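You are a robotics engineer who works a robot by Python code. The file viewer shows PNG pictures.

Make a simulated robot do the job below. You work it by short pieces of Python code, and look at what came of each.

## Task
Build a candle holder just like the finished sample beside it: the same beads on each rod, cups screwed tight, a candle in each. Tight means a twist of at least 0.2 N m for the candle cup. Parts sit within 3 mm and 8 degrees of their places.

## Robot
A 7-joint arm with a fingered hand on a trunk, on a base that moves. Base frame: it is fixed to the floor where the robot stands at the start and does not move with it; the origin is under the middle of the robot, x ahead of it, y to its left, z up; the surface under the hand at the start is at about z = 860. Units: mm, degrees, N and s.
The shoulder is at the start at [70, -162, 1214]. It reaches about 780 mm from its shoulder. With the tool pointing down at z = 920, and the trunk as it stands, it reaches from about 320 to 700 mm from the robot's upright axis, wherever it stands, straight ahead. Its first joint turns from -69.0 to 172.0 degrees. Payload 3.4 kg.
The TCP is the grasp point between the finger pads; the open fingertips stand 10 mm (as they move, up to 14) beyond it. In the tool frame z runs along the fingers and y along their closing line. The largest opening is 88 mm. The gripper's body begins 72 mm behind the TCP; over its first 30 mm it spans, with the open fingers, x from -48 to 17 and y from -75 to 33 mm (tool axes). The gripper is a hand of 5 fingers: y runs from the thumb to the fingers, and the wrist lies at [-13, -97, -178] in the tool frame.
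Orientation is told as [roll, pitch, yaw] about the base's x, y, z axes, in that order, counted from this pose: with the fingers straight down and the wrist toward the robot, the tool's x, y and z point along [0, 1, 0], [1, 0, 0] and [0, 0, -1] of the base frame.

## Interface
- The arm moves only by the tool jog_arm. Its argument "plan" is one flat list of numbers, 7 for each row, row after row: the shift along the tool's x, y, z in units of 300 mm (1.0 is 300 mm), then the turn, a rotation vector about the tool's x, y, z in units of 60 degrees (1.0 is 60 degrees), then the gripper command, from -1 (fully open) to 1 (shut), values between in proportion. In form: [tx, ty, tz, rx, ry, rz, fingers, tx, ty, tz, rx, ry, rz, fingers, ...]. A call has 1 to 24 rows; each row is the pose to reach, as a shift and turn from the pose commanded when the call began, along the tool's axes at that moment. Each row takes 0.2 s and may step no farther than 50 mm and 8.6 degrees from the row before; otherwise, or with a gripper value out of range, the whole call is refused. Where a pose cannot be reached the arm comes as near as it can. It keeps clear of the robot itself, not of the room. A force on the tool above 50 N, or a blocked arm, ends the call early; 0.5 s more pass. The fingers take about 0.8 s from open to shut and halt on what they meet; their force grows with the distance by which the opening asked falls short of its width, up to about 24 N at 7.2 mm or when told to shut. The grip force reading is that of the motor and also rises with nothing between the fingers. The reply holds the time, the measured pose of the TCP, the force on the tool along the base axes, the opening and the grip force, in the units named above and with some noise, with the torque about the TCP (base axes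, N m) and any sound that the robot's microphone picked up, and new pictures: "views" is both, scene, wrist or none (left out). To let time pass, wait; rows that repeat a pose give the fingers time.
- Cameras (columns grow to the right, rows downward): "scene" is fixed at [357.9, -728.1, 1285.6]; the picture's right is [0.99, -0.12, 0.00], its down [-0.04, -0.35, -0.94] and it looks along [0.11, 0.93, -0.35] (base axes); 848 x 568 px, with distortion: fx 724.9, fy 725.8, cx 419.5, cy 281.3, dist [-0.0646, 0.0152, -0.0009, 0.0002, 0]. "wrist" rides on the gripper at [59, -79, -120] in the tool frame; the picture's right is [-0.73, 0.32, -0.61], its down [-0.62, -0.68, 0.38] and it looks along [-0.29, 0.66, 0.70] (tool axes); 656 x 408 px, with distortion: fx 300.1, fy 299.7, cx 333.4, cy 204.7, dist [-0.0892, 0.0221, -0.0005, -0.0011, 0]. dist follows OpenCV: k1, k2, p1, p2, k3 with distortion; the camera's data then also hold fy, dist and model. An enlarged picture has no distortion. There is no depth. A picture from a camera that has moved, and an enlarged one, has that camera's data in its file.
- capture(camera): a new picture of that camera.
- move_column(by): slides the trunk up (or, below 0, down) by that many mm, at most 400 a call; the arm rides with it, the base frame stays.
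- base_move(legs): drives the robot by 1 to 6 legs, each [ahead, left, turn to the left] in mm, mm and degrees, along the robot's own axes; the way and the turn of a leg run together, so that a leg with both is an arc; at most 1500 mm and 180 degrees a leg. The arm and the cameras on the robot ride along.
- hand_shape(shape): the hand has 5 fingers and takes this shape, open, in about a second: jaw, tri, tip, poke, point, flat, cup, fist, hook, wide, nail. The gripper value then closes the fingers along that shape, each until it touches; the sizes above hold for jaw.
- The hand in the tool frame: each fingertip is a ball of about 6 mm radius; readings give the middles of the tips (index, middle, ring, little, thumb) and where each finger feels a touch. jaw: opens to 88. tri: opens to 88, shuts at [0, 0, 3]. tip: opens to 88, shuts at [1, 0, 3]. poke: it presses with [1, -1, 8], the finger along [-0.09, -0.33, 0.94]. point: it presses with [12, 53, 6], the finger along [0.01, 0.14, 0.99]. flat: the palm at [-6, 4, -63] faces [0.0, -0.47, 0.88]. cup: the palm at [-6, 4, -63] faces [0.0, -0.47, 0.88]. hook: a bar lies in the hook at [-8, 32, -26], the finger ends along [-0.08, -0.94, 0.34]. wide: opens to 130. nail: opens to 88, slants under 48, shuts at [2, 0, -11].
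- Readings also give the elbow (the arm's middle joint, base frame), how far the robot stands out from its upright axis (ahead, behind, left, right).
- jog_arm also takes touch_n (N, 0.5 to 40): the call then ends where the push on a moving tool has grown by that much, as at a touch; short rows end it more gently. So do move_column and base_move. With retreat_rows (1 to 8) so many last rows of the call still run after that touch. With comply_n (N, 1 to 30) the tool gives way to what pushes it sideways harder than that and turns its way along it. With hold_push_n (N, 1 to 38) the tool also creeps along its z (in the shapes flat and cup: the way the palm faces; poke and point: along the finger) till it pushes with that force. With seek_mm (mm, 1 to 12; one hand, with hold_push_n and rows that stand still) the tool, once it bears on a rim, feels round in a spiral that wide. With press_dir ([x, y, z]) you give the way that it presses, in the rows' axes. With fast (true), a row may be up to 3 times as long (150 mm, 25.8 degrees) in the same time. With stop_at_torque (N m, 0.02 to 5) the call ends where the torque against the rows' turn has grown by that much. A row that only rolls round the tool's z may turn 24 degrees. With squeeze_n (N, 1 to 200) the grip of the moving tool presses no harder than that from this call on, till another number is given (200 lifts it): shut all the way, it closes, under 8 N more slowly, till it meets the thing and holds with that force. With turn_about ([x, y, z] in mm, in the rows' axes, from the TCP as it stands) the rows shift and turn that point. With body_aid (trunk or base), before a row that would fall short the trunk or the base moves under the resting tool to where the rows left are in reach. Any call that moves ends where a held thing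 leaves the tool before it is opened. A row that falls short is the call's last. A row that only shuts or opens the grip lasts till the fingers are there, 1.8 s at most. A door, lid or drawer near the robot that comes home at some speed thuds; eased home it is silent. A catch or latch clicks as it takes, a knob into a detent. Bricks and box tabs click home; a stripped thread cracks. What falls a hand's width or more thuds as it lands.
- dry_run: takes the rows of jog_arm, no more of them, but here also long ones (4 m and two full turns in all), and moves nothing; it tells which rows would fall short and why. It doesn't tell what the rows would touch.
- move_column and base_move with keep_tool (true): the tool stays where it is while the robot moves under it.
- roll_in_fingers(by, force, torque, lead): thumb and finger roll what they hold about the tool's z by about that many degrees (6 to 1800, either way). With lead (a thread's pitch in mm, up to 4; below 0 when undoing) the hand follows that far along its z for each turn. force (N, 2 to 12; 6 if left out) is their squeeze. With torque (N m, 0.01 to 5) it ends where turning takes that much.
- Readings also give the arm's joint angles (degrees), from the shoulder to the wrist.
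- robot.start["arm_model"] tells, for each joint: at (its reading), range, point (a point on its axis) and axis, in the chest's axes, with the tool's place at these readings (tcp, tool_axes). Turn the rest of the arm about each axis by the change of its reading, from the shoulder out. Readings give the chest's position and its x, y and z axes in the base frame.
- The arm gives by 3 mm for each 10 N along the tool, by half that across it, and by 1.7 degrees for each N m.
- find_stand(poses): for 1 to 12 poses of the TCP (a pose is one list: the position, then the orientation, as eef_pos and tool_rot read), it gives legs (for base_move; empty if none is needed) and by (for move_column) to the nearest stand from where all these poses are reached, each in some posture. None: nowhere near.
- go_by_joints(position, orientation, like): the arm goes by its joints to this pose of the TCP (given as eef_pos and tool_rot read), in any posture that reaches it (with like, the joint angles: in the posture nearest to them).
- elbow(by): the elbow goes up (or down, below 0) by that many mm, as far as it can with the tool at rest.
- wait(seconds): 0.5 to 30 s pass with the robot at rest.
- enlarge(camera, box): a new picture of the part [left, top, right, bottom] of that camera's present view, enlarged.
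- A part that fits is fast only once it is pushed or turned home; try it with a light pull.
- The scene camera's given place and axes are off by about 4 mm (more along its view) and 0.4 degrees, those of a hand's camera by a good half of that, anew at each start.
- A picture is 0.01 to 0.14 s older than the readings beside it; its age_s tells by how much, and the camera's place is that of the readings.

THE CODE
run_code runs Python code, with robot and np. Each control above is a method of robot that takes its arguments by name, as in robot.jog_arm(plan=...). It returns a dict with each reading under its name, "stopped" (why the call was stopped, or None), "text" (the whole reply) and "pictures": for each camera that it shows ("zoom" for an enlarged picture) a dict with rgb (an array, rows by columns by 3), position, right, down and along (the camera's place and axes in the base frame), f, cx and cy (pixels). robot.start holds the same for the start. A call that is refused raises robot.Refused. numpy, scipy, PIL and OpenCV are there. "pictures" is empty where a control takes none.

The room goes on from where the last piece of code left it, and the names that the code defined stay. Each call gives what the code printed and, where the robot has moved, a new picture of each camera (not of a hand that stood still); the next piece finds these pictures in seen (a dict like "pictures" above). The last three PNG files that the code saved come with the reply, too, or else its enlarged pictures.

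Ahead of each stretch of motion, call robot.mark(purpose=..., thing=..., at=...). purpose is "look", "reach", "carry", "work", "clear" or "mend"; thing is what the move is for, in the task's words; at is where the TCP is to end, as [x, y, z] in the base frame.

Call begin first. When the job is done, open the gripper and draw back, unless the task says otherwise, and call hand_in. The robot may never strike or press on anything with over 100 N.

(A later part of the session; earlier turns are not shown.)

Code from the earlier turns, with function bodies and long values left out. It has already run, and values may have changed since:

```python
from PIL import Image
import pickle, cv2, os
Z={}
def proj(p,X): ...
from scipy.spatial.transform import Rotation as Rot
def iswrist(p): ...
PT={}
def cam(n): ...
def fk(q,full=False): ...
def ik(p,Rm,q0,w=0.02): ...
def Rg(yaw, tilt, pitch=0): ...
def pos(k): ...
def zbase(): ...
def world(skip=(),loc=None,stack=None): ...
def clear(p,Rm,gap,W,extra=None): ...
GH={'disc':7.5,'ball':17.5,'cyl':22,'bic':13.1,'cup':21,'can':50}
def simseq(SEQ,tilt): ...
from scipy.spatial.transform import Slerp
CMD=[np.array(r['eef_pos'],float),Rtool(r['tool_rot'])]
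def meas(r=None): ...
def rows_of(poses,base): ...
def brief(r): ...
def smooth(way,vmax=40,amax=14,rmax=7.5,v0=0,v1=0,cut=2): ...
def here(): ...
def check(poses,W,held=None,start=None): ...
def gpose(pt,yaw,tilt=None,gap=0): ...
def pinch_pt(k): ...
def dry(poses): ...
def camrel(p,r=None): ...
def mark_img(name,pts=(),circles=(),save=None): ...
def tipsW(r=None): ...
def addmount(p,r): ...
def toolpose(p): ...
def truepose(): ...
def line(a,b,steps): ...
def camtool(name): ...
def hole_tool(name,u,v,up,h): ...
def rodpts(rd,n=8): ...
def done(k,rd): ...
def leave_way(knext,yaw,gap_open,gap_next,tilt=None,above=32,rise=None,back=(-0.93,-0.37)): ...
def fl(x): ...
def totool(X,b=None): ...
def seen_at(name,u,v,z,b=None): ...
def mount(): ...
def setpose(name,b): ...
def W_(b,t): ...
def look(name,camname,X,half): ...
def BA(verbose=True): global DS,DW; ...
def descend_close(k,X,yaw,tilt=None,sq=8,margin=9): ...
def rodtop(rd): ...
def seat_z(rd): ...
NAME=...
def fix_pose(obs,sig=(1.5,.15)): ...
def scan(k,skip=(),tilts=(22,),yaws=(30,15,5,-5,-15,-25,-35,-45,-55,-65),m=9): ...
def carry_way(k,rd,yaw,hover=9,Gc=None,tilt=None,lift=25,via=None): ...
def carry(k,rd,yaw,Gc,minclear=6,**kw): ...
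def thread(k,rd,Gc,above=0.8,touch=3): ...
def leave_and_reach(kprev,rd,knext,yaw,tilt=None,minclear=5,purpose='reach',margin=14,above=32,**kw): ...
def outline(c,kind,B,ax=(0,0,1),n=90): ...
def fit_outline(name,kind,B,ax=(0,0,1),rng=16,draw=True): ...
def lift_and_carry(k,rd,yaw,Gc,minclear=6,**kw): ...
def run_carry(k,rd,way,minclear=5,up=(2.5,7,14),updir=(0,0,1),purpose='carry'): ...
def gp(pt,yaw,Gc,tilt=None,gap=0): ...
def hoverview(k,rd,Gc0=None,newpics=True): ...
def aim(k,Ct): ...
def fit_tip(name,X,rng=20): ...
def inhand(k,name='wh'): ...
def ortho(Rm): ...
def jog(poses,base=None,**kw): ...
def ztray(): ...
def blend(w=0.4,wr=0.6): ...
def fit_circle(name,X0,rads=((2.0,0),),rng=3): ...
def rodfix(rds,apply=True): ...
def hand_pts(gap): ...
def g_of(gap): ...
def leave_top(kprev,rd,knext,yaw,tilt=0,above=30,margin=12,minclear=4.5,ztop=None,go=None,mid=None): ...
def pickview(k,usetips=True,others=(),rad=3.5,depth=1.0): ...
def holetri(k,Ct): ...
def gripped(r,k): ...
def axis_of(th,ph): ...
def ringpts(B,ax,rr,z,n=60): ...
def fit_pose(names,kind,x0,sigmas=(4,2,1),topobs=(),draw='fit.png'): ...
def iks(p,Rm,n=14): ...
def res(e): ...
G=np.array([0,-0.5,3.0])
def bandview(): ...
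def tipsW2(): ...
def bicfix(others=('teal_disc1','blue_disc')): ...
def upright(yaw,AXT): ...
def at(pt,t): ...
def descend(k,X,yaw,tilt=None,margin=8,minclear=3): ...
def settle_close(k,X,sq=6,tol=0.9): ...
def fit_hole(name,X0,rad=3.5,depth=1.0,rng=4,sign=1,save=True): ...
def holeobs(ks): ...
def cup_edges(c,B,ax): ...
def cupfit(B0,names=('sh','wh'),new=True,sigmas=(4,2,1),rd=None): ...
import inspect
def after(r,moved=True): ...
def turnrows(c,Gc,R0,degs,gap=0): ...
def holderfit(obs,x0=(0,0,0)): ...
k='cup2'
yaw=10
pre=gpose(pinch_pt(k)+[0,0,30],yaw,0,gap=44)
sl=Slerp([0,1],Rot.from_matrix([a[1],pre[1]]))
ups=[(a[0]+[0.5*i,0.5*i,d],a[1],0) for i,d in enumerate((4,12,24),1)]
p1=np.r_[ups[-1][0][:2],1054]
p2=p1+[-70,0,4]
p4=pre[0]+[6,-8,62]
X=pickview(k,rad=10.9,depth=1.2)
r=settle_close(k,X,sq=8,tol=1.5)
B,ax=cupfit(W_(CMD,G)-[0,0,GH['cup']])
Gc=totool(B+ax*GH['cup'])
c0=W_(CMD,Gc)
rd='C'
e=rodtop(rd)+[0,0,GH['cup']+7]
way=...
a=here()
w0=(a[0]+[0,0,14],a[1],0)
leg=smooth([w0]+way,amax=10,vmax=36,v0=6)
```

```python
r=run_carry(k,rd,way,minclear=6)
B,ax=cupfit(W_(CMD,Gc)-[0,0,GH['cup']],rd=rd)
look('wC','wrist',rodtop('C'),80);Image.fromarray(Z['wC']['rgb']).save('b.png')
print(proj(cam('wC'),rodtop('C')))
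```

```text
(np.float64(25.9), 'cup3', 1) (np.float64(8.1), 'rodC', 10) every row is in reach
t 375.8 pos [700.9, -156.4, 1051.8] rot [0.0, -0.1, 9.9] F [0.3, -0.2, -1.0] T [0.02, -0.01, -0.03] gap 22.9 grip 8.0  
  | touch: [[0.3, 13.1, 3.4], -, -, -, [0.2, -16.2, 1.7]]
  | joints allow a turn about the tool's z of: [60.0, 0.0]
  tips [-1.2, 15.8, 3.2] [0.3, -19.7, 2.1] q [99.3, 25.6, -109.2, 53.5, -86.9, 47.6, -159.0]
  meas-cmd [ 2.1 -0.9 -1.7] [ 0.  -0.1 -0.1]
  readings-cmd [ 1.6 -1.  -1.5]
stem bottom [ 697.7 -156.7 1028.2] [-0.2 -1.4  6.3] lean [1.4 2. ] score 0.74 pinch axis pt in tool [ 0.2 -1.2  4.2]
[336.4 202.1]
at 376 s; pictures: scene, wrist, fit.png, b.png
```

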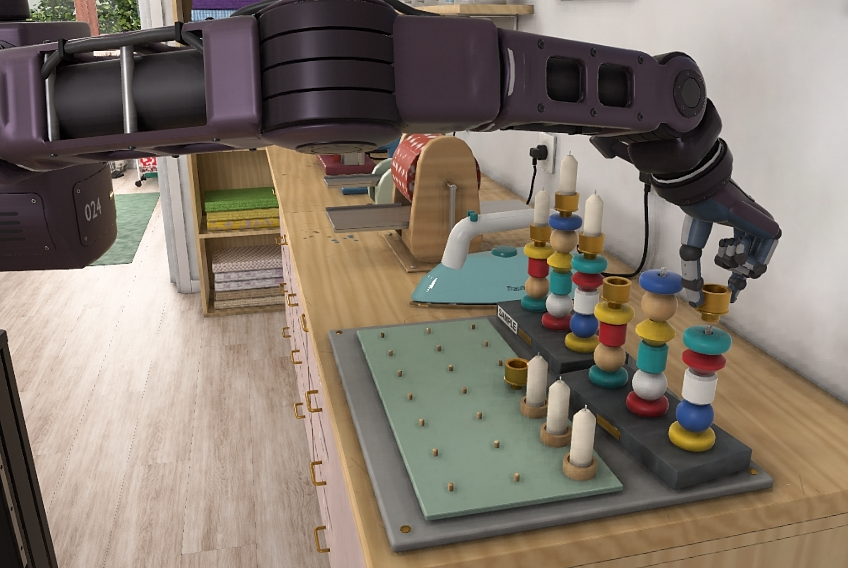

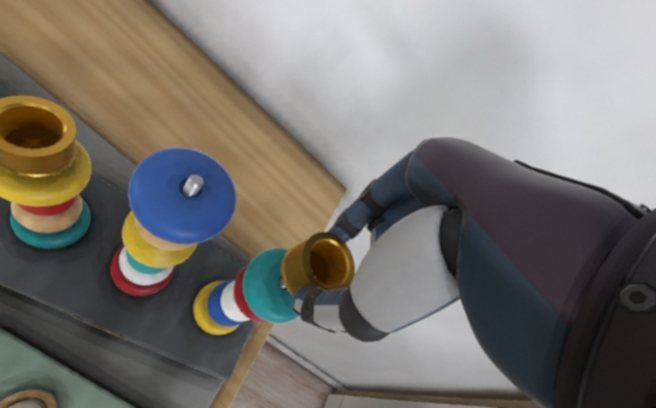

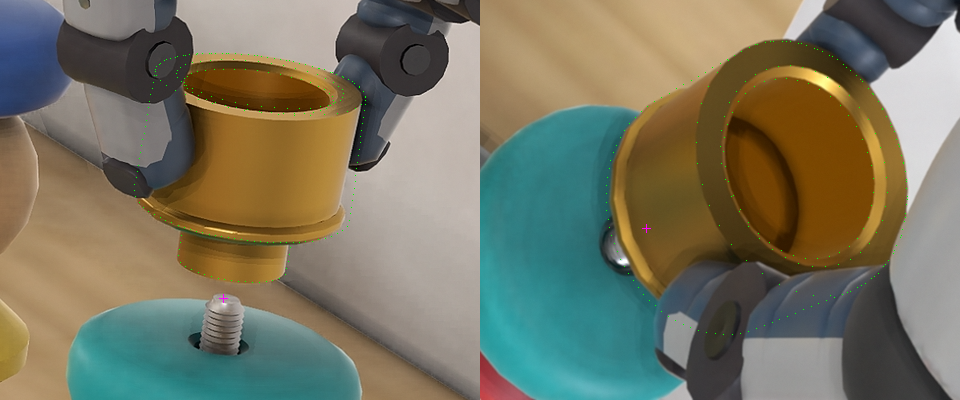

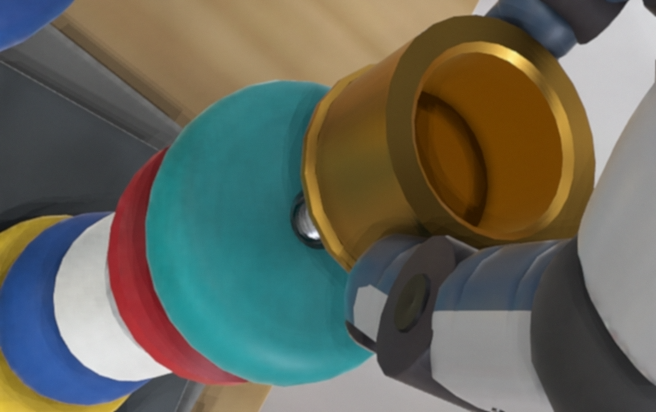

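```python
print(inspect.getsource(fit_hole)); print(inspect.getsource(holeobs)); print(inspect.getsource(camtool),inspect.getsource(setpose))
look('mB','wrist',PT['rodB'],55);XB,sc=fit_circle('mB',PT['rodB'],rads=((2.0,0),(3.0,-1.0)));print('B',XB-PT['rodB'],sc)
cA=np.r_[PT['rodA'][:2],988.2+30.3]
look('mA','wrist',cA,75);XA,sc=fit_hole('mA',cA,save=False,rad=10.9,depth=1.2);print('A',XA-cA,sc)
hC=np.r_[PT['rodC'][:2],1015.2]
look('mC','wrist',hC,55)
ims=[]
for n,Xc,rads in(('mB',XB,((2,0),(3,-1))),('mA',XA,((10.9,-1.2),(15.3,0))),('mC',hC,((3,0),(4.3,-.6)))):
    im=np.ascontiguousarray(Z[n]['rgb']).copy()
    for rr,dz in rads:
        for u,v in proj(cam(n),np.array([Xc+[rr*np.cos(t),rr*np.sin(t),dz] for t in np.linspace(0,6.28,30)])): cv2.circle(im,(int(round(u)),int(round(v))),0,(255,0,255),-1)
    u,v=proj(cam(n),Xc);u0=int(np.clip(u-200,0,256));ims.append(im[:408,u0:u0+400])
Image.fromarray(np.hstack(ims)).save('a.png')
```

```text
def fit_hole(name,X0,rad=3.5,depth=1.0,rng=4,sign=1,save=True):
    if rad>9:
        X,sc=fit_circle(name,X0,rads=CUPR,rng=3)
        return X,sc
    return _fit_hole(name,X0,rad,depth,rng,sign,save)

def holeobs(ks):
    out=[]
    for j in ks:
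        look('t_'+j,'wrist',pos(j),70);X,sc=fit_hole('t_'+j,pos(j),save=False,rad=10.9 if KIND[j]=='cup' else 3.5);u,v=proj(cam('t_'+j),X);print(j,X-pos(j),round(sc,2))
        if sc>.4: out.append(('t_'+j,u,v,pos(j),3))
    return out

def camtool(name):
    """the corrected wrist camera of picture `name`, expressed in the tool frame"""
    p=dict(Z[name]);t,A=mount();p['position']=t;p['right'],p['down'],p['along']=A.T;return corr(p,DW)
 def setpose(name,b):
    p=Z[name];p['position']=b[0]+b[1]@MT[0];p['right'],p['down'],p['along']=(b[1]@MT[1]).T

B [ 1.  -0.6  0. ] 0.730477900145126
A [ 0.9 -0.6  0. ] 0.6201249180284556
at 376 s; pictures: a.png
```

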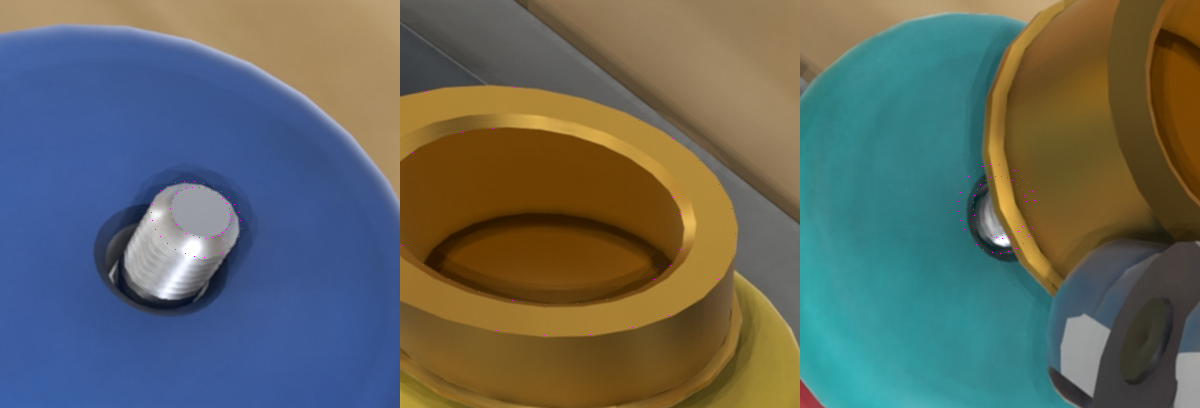

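```python
obs=[('mB',*proj(cam('mB'),XB),PT['rodB'],3),('mA',*proj(cam('mA'),XA),cA,3)]
b=fix_pose(obs,sig=(1.2,.05));CMD[:]=[b[0],ortho(b[1])]
B,ax=cupfit(W_(CMD,Gc)-[0,0,GH['cup']],rd=rd)
print('by hand pose',W_(CMD,Gc)-rodtop(rd)-[0,0,GH['cup']])
Image.fromarray(Z['sh']['rgb']).save('a.png')
```

```text
pose fix [-0.9  0.7 -0.2  0.  -0.   0. ] [-0.2  0.1  0.  -0.2]
stem bottom [ 697.7 -156.2 1027.9] [-0.2 -0.9  6. ] lean [0.5 2.5] score 0.79 pinch axis pt in tool [ 0.  -0.7  4.2]
by hand pose [-0.2  0.3  6.1]
at 376 s; pictures: fit.png, a.png
```

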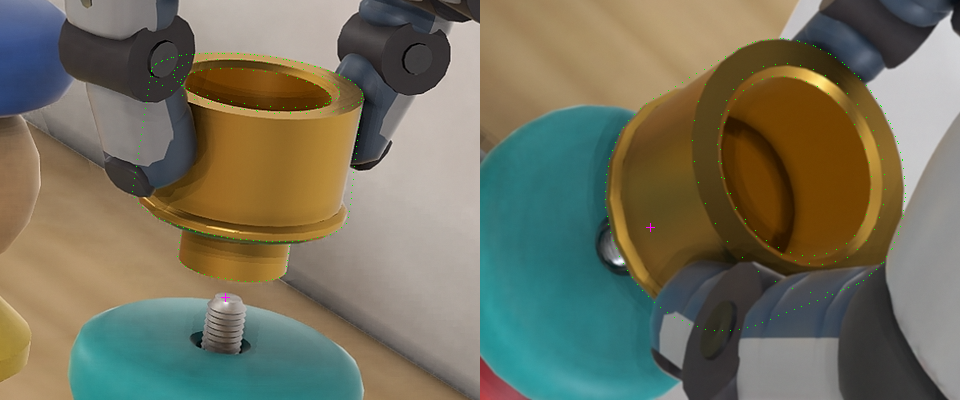

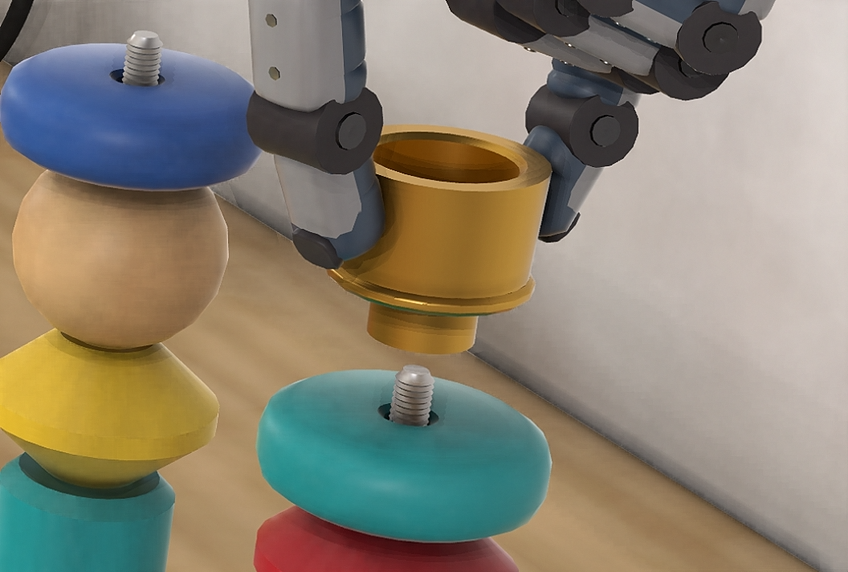

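```python
a=here();d=np.array([0.1,0.4,0])
rows=[(a[0]+d+[0,0,-z],a[1],0) for z in (3,6,8,10,11.5,12.5)]
r=jog(rows,touch_n=2.5)
if r['stopped']: CMD[0][:2]=rows[-1][0][:2]
B,ax=cupfit(W_(CMD,Gc)-[0,0,GH['cup']],rd=rd)
Image.fromarray(Z['sh']['rgb']).save('a.png')
```

```text
t 377.5 pos [700.9, -156.5, 1041.3] rot [0.0, -0.2, 9.8] F [1.0, -2.8, 0.3] T [-0.01, -0.01, 0.01] gap 23.2 grip 7.8 STOP stopped in row 6: the force on the tool changed by as much as was asked; the commanded pose now lies on the row's line, as far along as the tool got
  | touch: [[0.3, 12.6, 3.0], -, -, -, [-1.1, -16.4, 2.0]]
  | joints allow a turn about the tool's z of: [60.0, 0.0]
  | stopped in row 6: the force on the tool changed by as much as was asked; the commanded pose now lies on the row's line, as far along as the tool got
  tips [-1.2, 15.8, 3.2] [-1.6, -20.5, 3.0] q [98.4, 25.6, -109.6, 53.9, -87.8, 46.5, -158.0]
  meas-cmd [0. 0. 0.] [0. 0. 0.]
stem bottom [ 697.6 -156.4 1017.3] [-0.3 -1.1 -4.7] lean [0.3 1.8] score 0.78 pinch axis pt in tool [-0.8 -1.1  3.6]
at 378 s; pictures: scene, wrist, fit.png, a.png
```

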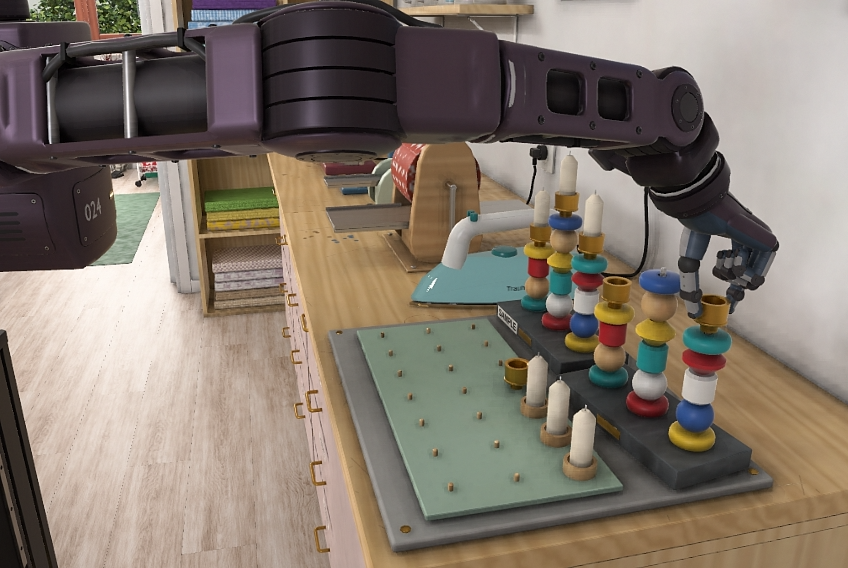

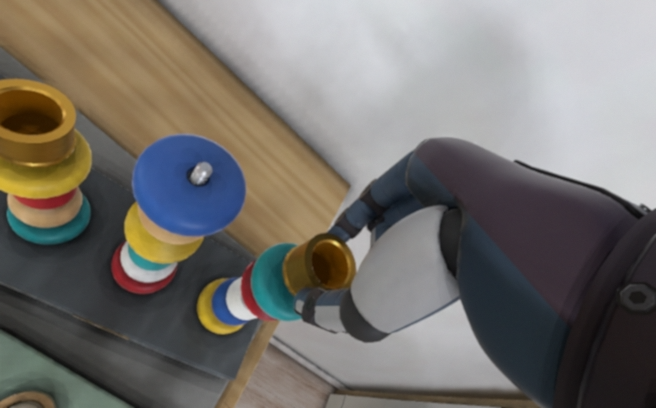

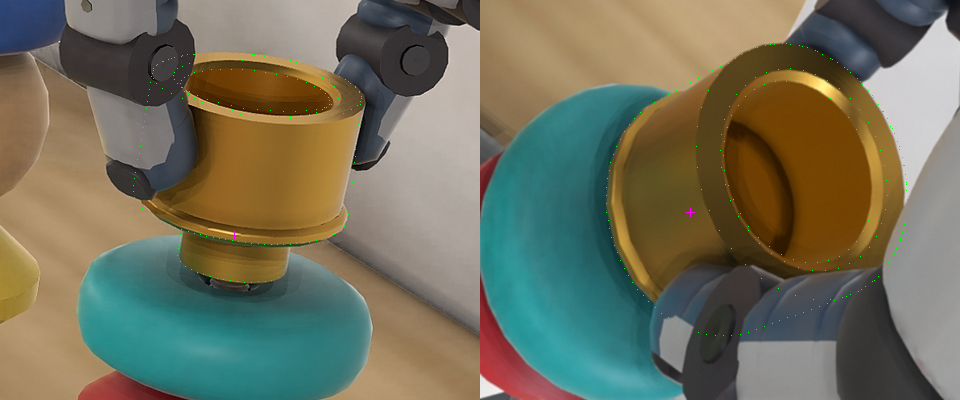

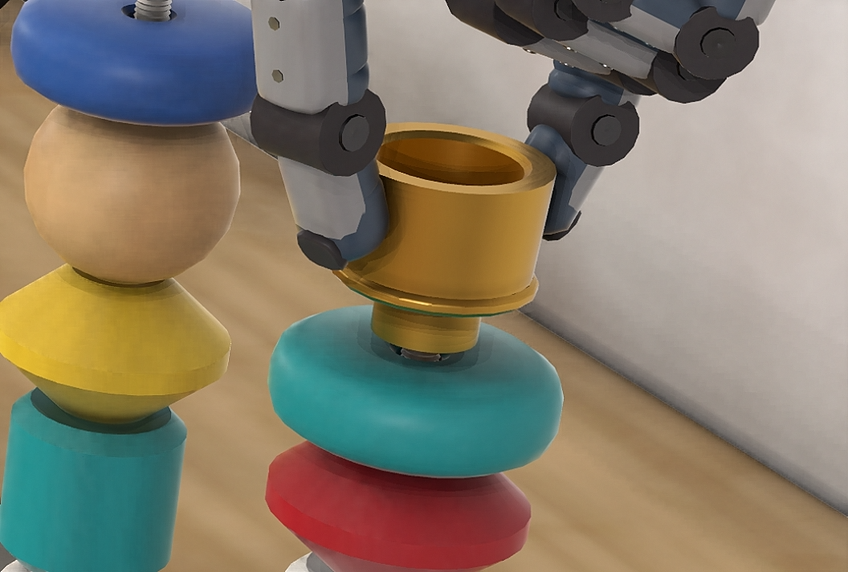

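```python
robot.mark(purpose='work',thing='candle cup',at=fl(np.r_[rodtop('C')[:2],seat_z('C')-1.3+GH['cup']+4]))
a=here();zs=CMD[0][2]
r=jog([(a[0]+[0,-0.6,0],a[1],0)]*3,hold_push_n=3,squeeze_n=8);print('sank',CMD[0][2]-zs)
Bp,ax=cupfit(W_(CMD,Gc)-[0,0,GH['cup']],rd=rd)
assert Bp[2]-rodtop(rd)[2]<-4
r=robot.roll_in_fingers(by=1150,lead=1.0,force=8)
after(r);print(r['stopped']);blend()
B,ax=cupfit(np.r_[rodtop(rd)[:2],1014.3],rd=rd)
Image.fromarray(Z['sh']['rgb']).save('a.png')
```

```text
t 378.4 pos [699.0, -156.3, 1040.6] rot [0.0, -0.2, 9.9] F [-1.1, -2.5, 3.3] T [-0.02, 0.02, 0.0] gap 23.6 grip 8.5  
  | mean force: [-0.46, -1.68, 1.07]
  | touch: [[0.1, 12.3, 3.3], -, -, -, [-1.0, -15.6, 1.1]]
  | joints allow a turn about the tool's z of: [60.0, 0.0]
  tips [-1.2, 15.8, 3.2] [-1.6, -20.5, 3.0] q [98.1, 25.5, -109.4, 53.4, -87.6, 46.4, -158.4]
  meas-cmd [0. 0. 0.] [0. 0. 0.]
sank -0.7000000000000455
stem bottom [ 696.9 -157.4 1017.7] [-1.1 -2.1 -4.2] lean [0.8 1.6] score 0.74 pinch axis pt in tool [-0.2 -1.9  2.4]
t 441.1 pos [699.9, -155.4, 1036.3] rot [0.2, 0.4, -8.8] F [-0.6, 1.2, -0.7] T [0.01, 0.01, 0.01] gap 22.7 grip 8.6 STOP the arm has no room for the strokes
  | mean force: [0.18, 0.87, 0.24]
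  | touch: [[-0.5, 12.9, 2.9], -, -, -, [-0.2, -15.7, 2.1]]
  | fingers rolled: 907.0
  | strokes: 26
  | stopped: the arm has no room for the strokes
  tips [-1.2, 15.8, 3.2] [-1.6, -20.5, 3.0] q [100.7, 22.2, -115.7, 55.8, -97.4, 51.3, -129.3]
the arm has no room for the strokes
  readings-cmd [ 0.3  0.2 -0.4]
stem bottom [ 697.5 -156.6 1014.2] [-0.4 -1.3 -7.7] lean [1.8 1.2] score 0.79 pinch axis pt in tool [-1.2 -1.7  1.4]
at 441 s; pictures: scene, wrist, fit.png, a.png
```

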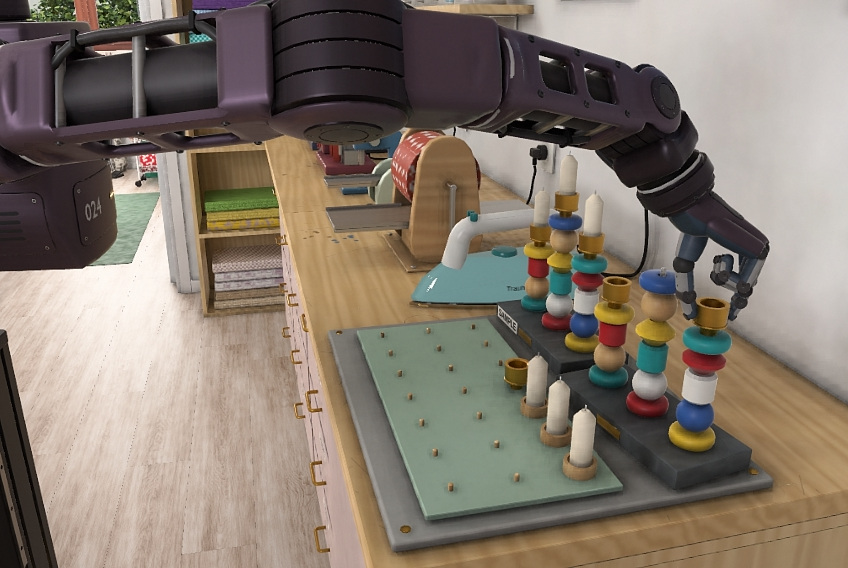

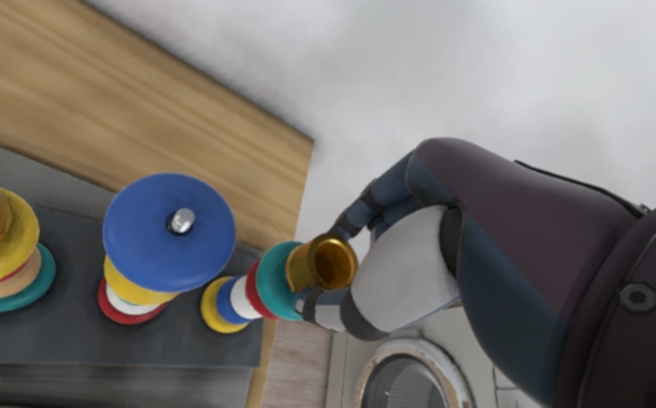

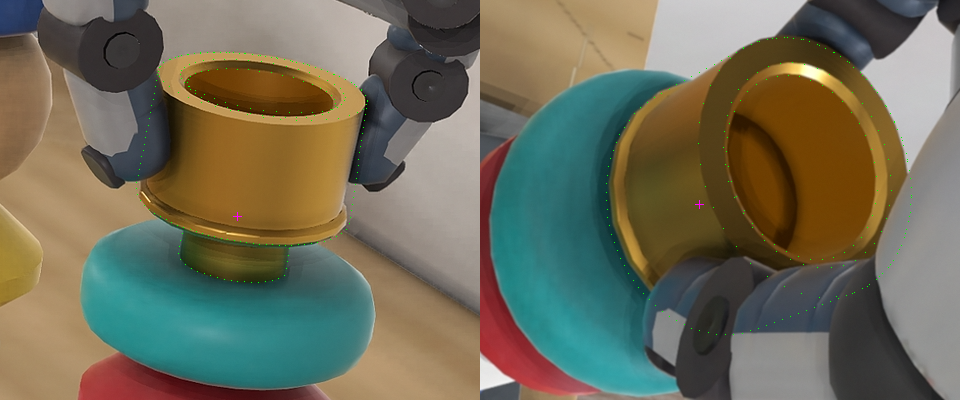

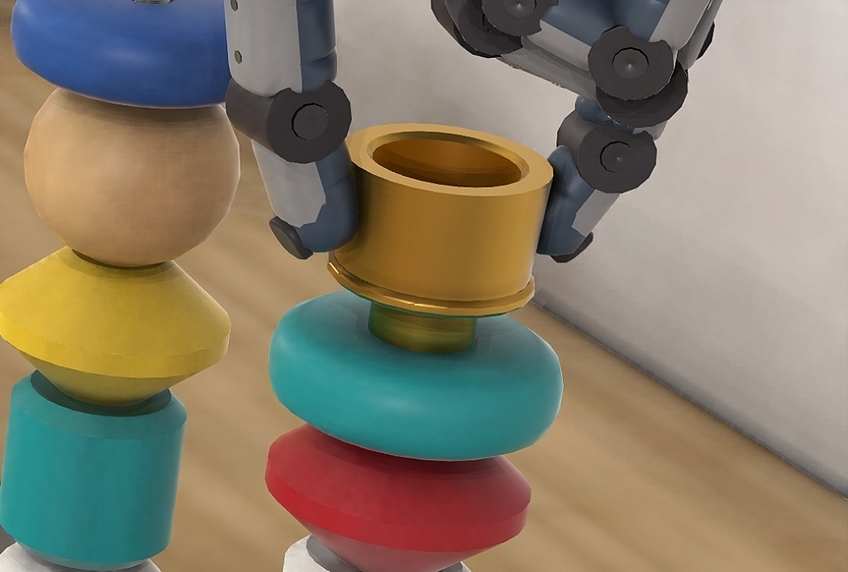

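```python
def tighten(deg=30,tq=0.26,step=2.5,first=True):
    Rs=CMD[1].copy();Gt=np.array([-0.2,-1.0,3.0]);c=W_(CMD,Gt)
    rows=turnrows(c,Gt,Rs,np.arange(step,deg+.1,step))
    print([float(clear(p,R_,23,world([k]))[0]) for p,R_,g in rows][::3],dry(rows))
    assert 'every row' in dry(rows)
    if first:
        r=jog(turnrows(c,Gt,Rs,[0]),squeeze_n=24)
    r=jog(rows,stop_at_torque=tq)
    T=r['ft_torque'][2]
    if r['stopped'] or T>0.15:
        a=here();r2=jog([(a[0],a[1],38)])
    return r
r=tighten()
look('s1','scene',rodtop(rd)+[0,0,8],71);Image.fromarray(Z['s1']['rgb']).save('a.png')
```

```text
[11.8, 11.8, 11.8, 11.9] every row is in reach
t 441.8 pos [699.9, -155.4, 1036.0] rot [0.1, 0.4, -8.8] F [0.3, -1.1, 0.4] T [0.02, 0.0, 0.03] gap 20.7 grip 23.9  
  | mean force: [0.51, 0.92, 0.03]
  | touch: [[1.1, 13.3, 3.0], -, -, -, [-0.5, -16.5, 3.1]]
  | joints allow a turn about the tool's z of: [40.0, -20.0]
  tips [-1.2, 15.8, 3.2] [-0.4, -19.1, 2.2] q [100.7, 22.2, -115.7, 55.8, -97.5, 51.3, -129.3]
  meas-cmd [-0.1 -0.1 -0.1] [-0.1 -0.   0.1]
t 445.2 pos [699.3, -156.4, 1037.3] rot [0.3, 0.4, -30.3] F [0.4, -0.4, 0.2] T [0.01, 0.03, 0.32] gap 18.7 grip 24.4 STOP stopped in row 10: the torque grew by the amount asked; the commanded pose is now the measured one
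  | touch: [[-0.2, 12.9, 3.3], -, -, -, [0.9, -15.0, 2.4]]
  | joints allow a turn about the tool's z of: [20.0, -40.0]
  | stopped in row 10: the torque grew by the amount asked; the commanded pose is now the measured one
  tips [-1.2, 15.8, 3.2] [-0.1, -18.8, 3.6] q [101.0, 16.0, -119.0, 51.0, -100.7, 61.9, -107.2]
  meas-cmd [0. 0. 0.] [0. 0. 0.]
t 446.5 pos [698.2, -156.2, 1036.2] rot [0.3, 0.3, -30.9] F [0.0, 1.0, 0.3] T [-0.04, 0.0, 0.0] gap 37.7 grip 0.2  
  | mean force: [0.01, -0.29, 0.06]
  | joints allow a turn about the tool's z of: [20.0, -40.0]
  tips [0.1, 25.3, 3.6] [-0.2, -25.1, 3.4] q [100.9, 15.6, -119.0, 50.5, -100.6, 62.2, -106.9]
  meas-cmd [-1.1  0.2 -1.1] [-0.1 -0.1 -0.6]
at 447 s; pictures: scene, wrist, a.png
```

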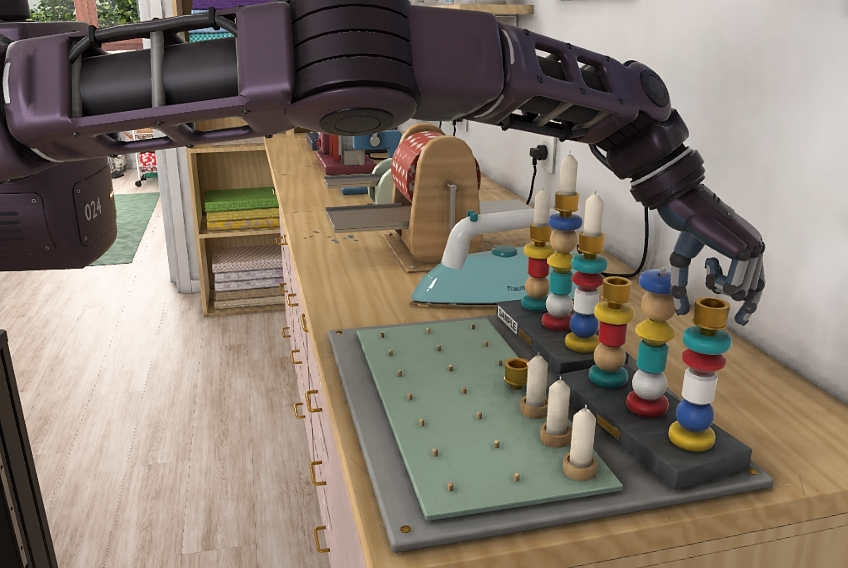

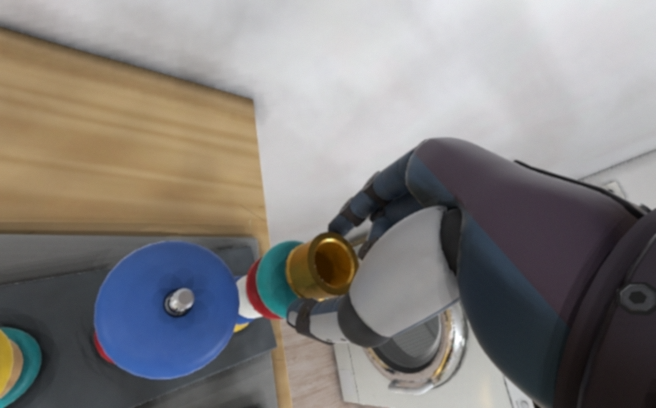

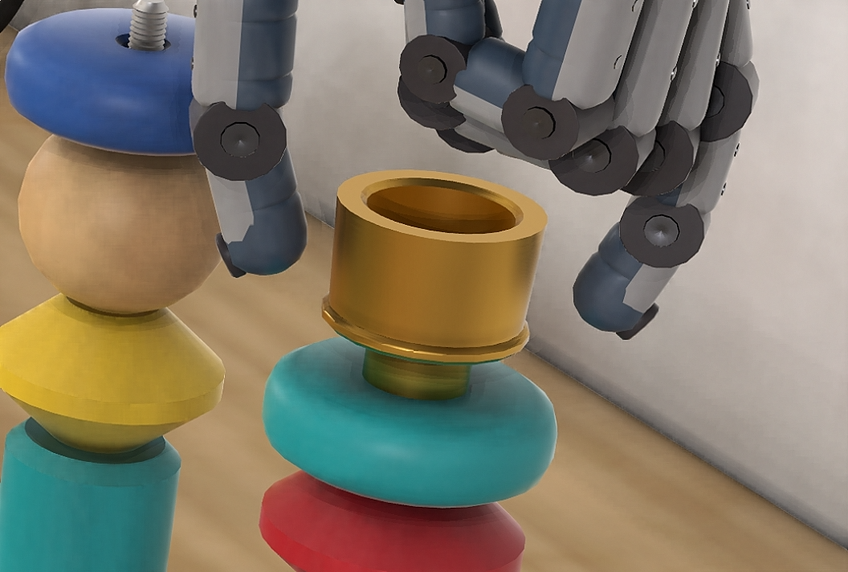

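```python
done('cup2','C');blend()
def leave2(kprev,knext,way_mid,pre,minclear=6,rise=30,go=None):
    a=here();go=go or a[2]
    sl=Slerp([0,1],Rot.from_matrix([a[1],pre[1]]))
    way=[(a[0],a[1],go),(a[0]+[0,0,rise],a[1],go)]+[(np.array(p,float),sl(t).as_matrix(),g) for p,t,g in way_mid]+[pre]
    leg=smooth(way,amax=12)
    c=check(leg[:2],world([kprev]),start=way[0]);c2=check(leg[2:],world(),start=leg[1]);d=dry(leg);print(len(leg),c,c2,d)
    print([float(clear(p,R_,g,world())[0]) for p,R_,g in leg])
    return leg
k='cup3';yaw=15
pre=gpose(pinch_pt(k)+[0,0,30],yaw,0,gap=44)
leg=leave2('cup2',k,[((625,-165,1075),.15,40),((575,-60,1040),.7,44),(pre[0]+[0,0,70],1,44)],pre,rise=38)
```

```text
readings-cmd [-1.   0.3 -0.2]
13 (np.float64(16.0), 'teal_disc1', 0) (np.float64(12.0), 'cup2', 0) every row is in reach
[2.5, 10.1, 20.5, 27.5, 41.9, 31.3, 36.6, 44.3, 44.3, 47.6, 35.8, 21.6, 16.3]
at 447 s; pictures: scene, wrist
```

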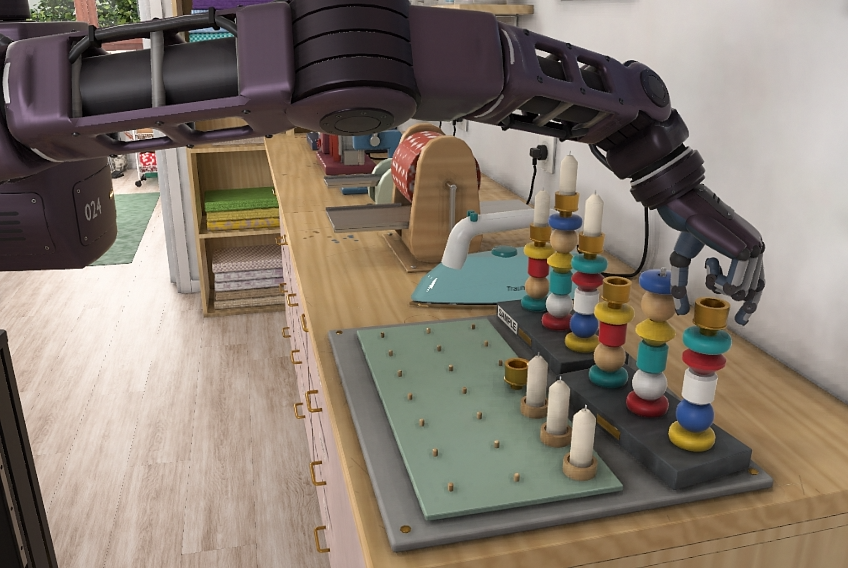

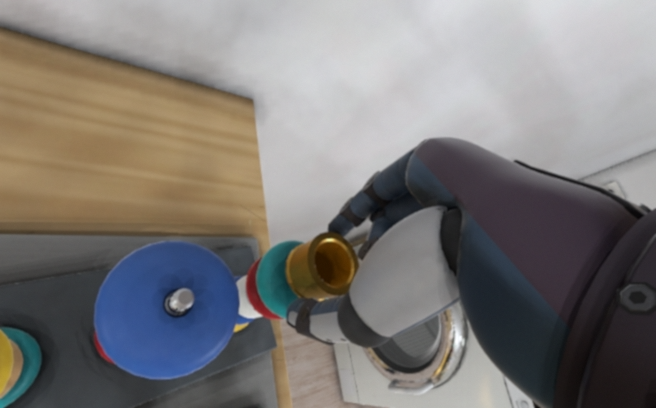

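```python
robot.mark(purpose='reach',thing=NAME[k],at=fl(pinch_pt(k)))
r=jog(leg,squeeze_n=8);assert not r['stopped'];blend()
X=pickview(k,rad=10.9,depth=1.2)
```

```text
t 449.6 pos [562.0, 3.4, 934.8] rot [0.1, -0.1, 14.9] F [-0.1, 0.4, 0.5] T [0.01, 0.0, -0.02] gap 42.0 grip 0.1  
  | joints allow a turn about the tool's z of: [90.0, -30.0]
  tips [0.0, 26.4, 4.1] [0.2, -27.5, 2.3] q [96.0, 19.7, -120.3, 93.7, -128.5, 47.6, -97.7]
  meas-cmd [ 1.  -0.2 -0.6] [ 0.1 -0.1 -0.1]
  readings-cmd [ 0.6 -0.3 -1. ]
seen-model [0.5 0.6 0. ] 0.73
  tip [5. 0.] 0.29
  tip [0. 1.] 0.5
  pose fix [-0.4 -0.6  0. ] [-0.   0.3 -0.2  0.1]
  final [0.1 0.  0. ]
at 450 s; pictures: scene, wrist, pick.png
```

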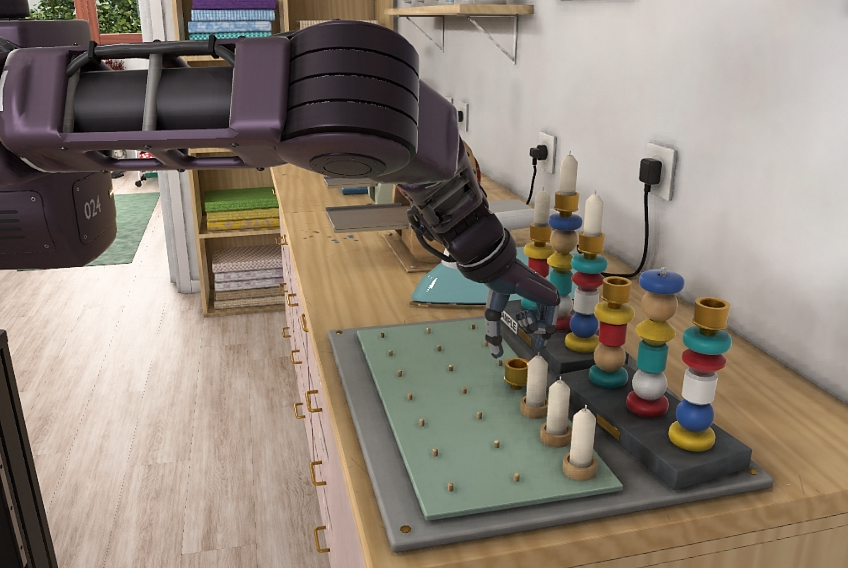

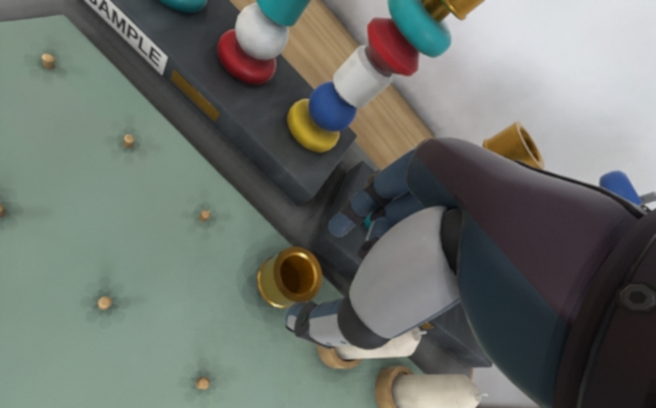

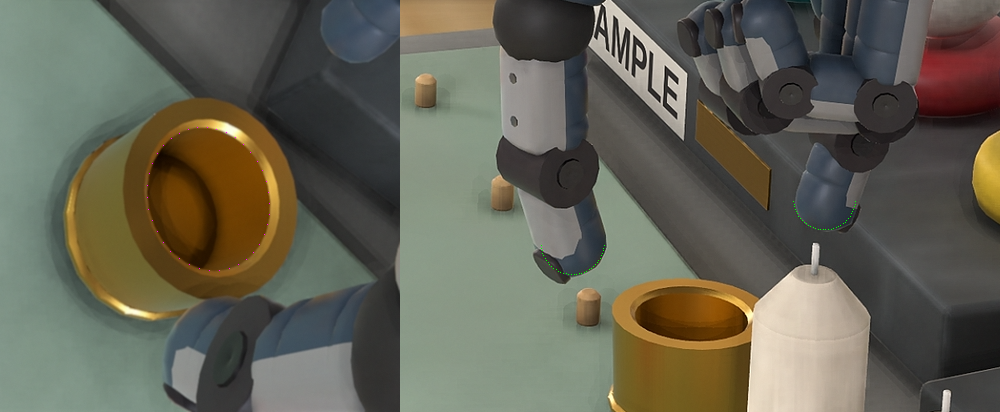

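```python
r=descend(k,X,yaw,tilt=0);assert not r['stopped']
X=pickview(k,rad=10.9,depth=1.2)
print('pinch error',X+[0,0,GH['cup']-30.3]-W_(CMD,G))
```

```text
clear (np.float64(8.5), 'can1', 1)
t 450.6 pos [560.7, 4.0, 904.9] rot [0.1, -0.1, 14.9] F [0.3, 0.6, 0.2] T [-0.05, -0.01, 0.03] gap 37.5 grip 0.0  
  | joints allow a turn about the tool's z of: [90.0, -30.0]
  tips [-0.2, 24.8, 4.6] [0.4, -27.1, 2.7] q [92.0, 18.7, -120.8, 91.2, -132.5, 46.4, -96.0]
  meas-cmd [-0.4  0.4 -0.5] [ 0.1 -0.1 -0.1]
seen-model [ 0.2 -0.2  0. ] 0.64
  tip [-4. -8.] 0.04
  tip [ 0. -5.] 0.46
  pose fix [-0.5  0.4  0.5] [-0.2  0.2 -0.4  0.5]
  final [0.2 0.  0. ]
pinch error [ 0.6 -0.4 -0.5]
at 451 s; pictures: scene, wrist, pick.png
```

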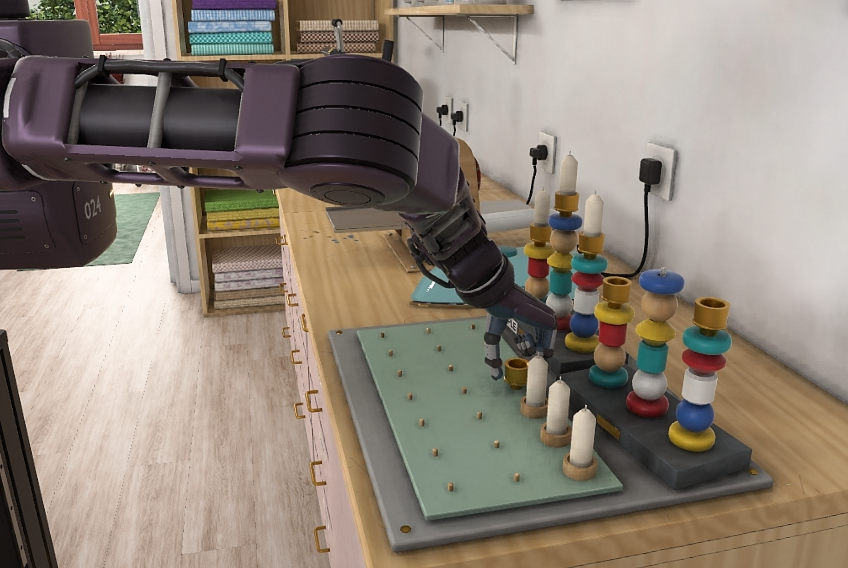

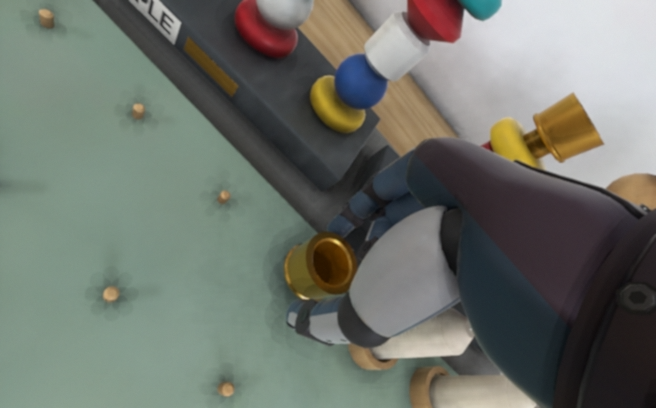

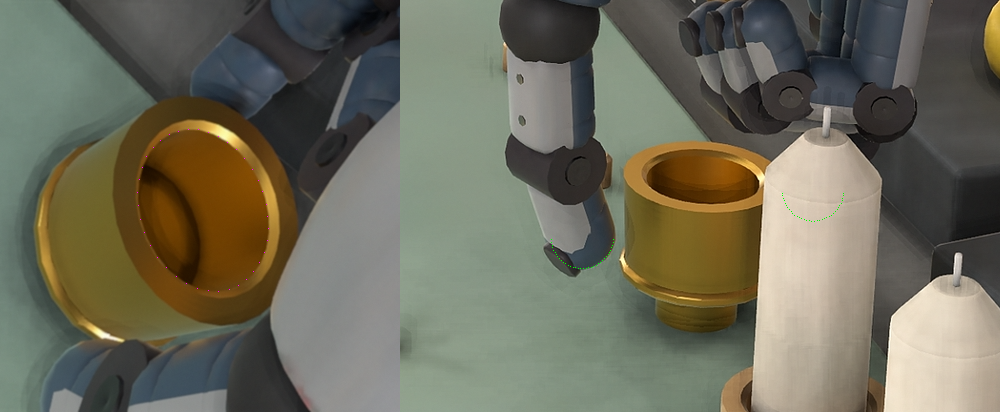

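```python
r=settle_close(k,X,sq=8,tol=1.3)
B,ax=cupfit(W_(CMD,G)-[0,0,GH['cup']]);Gc=totool(B+ax*GH['cup']);print(Gc)
c0=W_(CMD,Gc);rd='B'
e=rodtop(rd)+[0,0,GH['cup']+7]
yb=10
way=[gp(c0+[0,0,75],yaw,Gc,0),gp(np.array([585,-30,1060]),12,Gc,0),gp(e+[-45,18,18],yb,Gc,0),gp(e+[0,0,12],yb,Gc,0),gp(e,yb,Gc,0)]
a=here();w0=(a[0]+[0,0,14],a[1],0);leg=smooth([w0]+way,amax=10,vmax=36,v0=6)
print(len(leg),check(leg[2:],world([k]),held=k,start=leg[1]),dry(leg))
for p,R_,g in leg: print(np.round(p),clear(p,R_,30,world([k])))
```

```text
pinch error [ 0.6 -0.4 -0.5]
t 452.2 pos [560.8, 4.0, 904.7] rot [0.1, -0.1, 14.9] F [-0.4, 0.2, 0.3] T [0.02, 0.0, 0.02] gap 22.7 grip 7.8  
  | mean force: [0.51, 0.16, 0.17]
  | touch: [[-0.6, 11.1, 3.2], -, -, -, [-0.5, -16.2, 1.9]]
  | joints allow a turn about the tool's z of: [90.0, -30.0]
  tips [-0.1, 16.7, 3.8] [-0.8, -20.7, 1.7] q [92.0, 18.7, -120.8, 91.2, -132.6, 46.5, -95.9]
  meas-cmd [ 0.2 -0.  -1.2] [ 0.1 -0.1 -0.1]
stem bottom [559.8   3.1 882. ]  lean [-0.8 -0. ] score 0.73 pinch axis pt in tool [-0.6 -1.3  3.4]
[-0.6 -1.3  3.4]
11 (np.float64(7.4), 'rodB', 8) every row is in reach
[561.   4. 931.] (np.float64(13.9), 'can1')
[561.   4. 952.] (np.float64(30.5), 'can1')
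[564.   0. 982.] (np.float64(43.6), 'yel_disc2')
[ 571.  -10. 1014.] (np.float64(41.1), 'cup1')
[ 582.  -22. 1044.] (np.float64(42.8), 'cup1')
[ 598.  -38. 1071.] (np.float64(50.6), 'cup1')
[ 619.  -56. 1090.] (np.float64(44.8), 'blue_disc')
[ 646.  -73. 1102.] (np.float64(42.4), 'rodB')
[ 669.  -83. 1100.] (np.float64(37.3), 'rodB')
[ 680.  -87. 1092.] (np.float64(32.6), 'rodB')
[ 680.  -87. 1087.] (np.float64(27.6), 'rodB')
at 452 s; pictures: scene, wrist, fit.png
```

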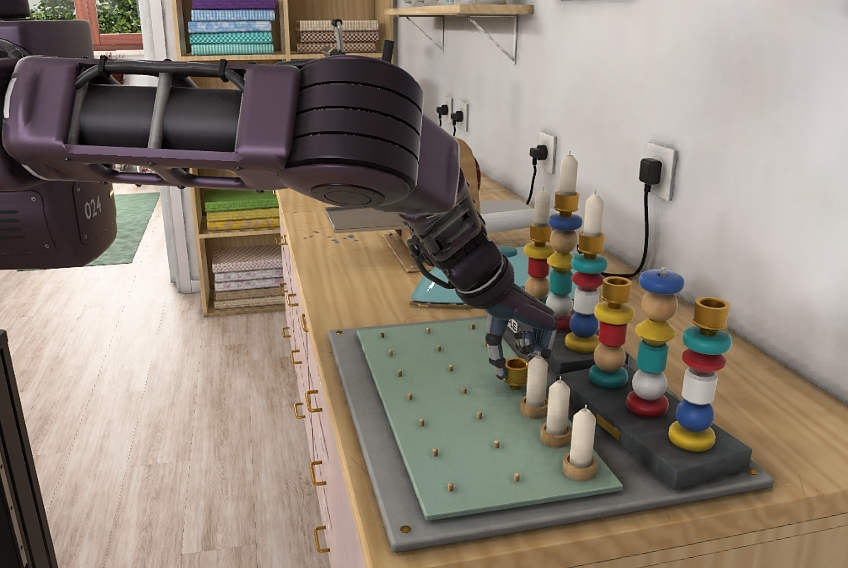

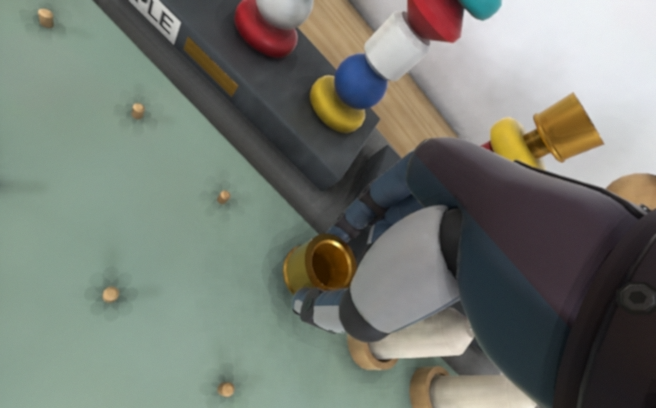

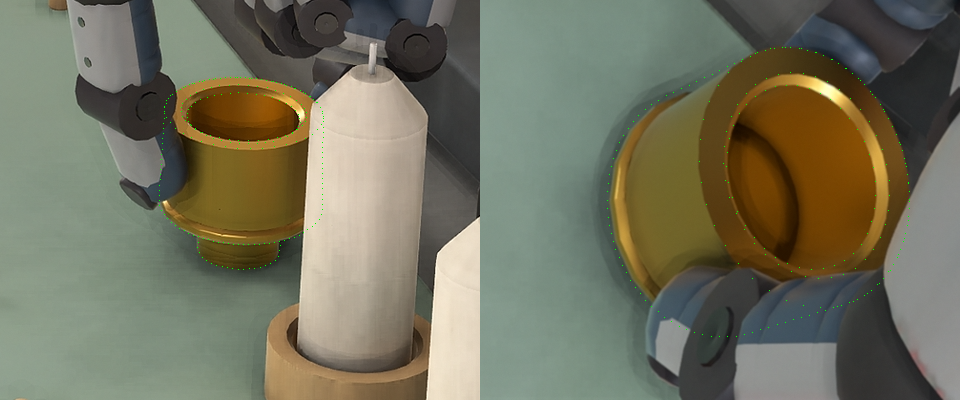

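```python
r=run_carry(k,rd,way,minclear=6)
def rimobs(rds):
    ob=[]
    for q in rds:
        c=np.r_[PT['rod'+q][:2],PT['rod'+q][2]-7.8+30.3]
        look('m'+q,'wrist',c,70);Xq,sc=fit_hole('m'+q,c,save=False,rad=10.9,depth=1.2);print(q,Xq-c,round(sc,2))
        if sc>.45: ob.append(('m'+q,*proj(cam('m'+q),Xq),c,3))
    return ob
ob_=rimobs('A')
B,ax=cupfit(W_(CMD,Gc)-[0,0,GH['cup']],rd=rd)
if ob_:
    b=fix_pose(ob_,sig=(1.2,.05));CMD[:]=[b[0],ortho(b[1])]
    B,ax=cupfit(W_(CMD,Gc)-[0,0,GH['cup']],rd=rd)
print('by hand pose',W_(CMD,Gc)-rodtop(rd)-[0,0,GH['cup']])
Image.fromarray(Z['sh']['rgb']).save('a.png')
```

```text
(np.float64(10.0), 'can1', 0) (np.float64(7.4), 'rodB', 8) every row is in reach
t 455.4 pos [680.3, -87.6, 1087.5] rot [-0.1, 0.1, 9.8] F [-0.4, -0.9, -0.3] T [-0.01, 0.0, 0.0] gap 22.9 grip 8.4  
  | touch: [[-0.3, 11.1, 2.6], -, -, -, [0.2, -15.3, 3.0]]
  | joints allow a turn about the tool's z of: [60.0, -10.0]
  tips [-0.1, 16.7, 3.8] [-0.8, -20.7, 1.7] q [105.1, 21.1, -111.3, 61.3, -90.4, 51.3, -145.3]
  meas-cmd [ 0.  -0.1  0.7] [-0.1  0.1 -0.2]
  readings-cmd [ 0.2 -0.5  0.8]
A [ 0.4 -0.7  0. ] 0.62
stem bottom [ 678.6  -89.2 1063.4] [-0.6 -0.9  7.6] lean [0.7 1.3] score 0.86 pinch axis pt in tool [-0.8 -1.7  3.2]
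pose fix [-0.4  0.6 -0.1  0.   0.   0. ] [-0.2 -0.1]
stem bottom [ 678.8  -88.7 1063.2] [-0.4 -0.4  7.4] lean [0.2 1.4] score 0.86 pinch axis pt in tool [-0.9 -1.3  3.3]
by hand pose [-0.3  0.4  7.3]
at 455 s; pictures: scene, wrist, fit.png, a.png
```

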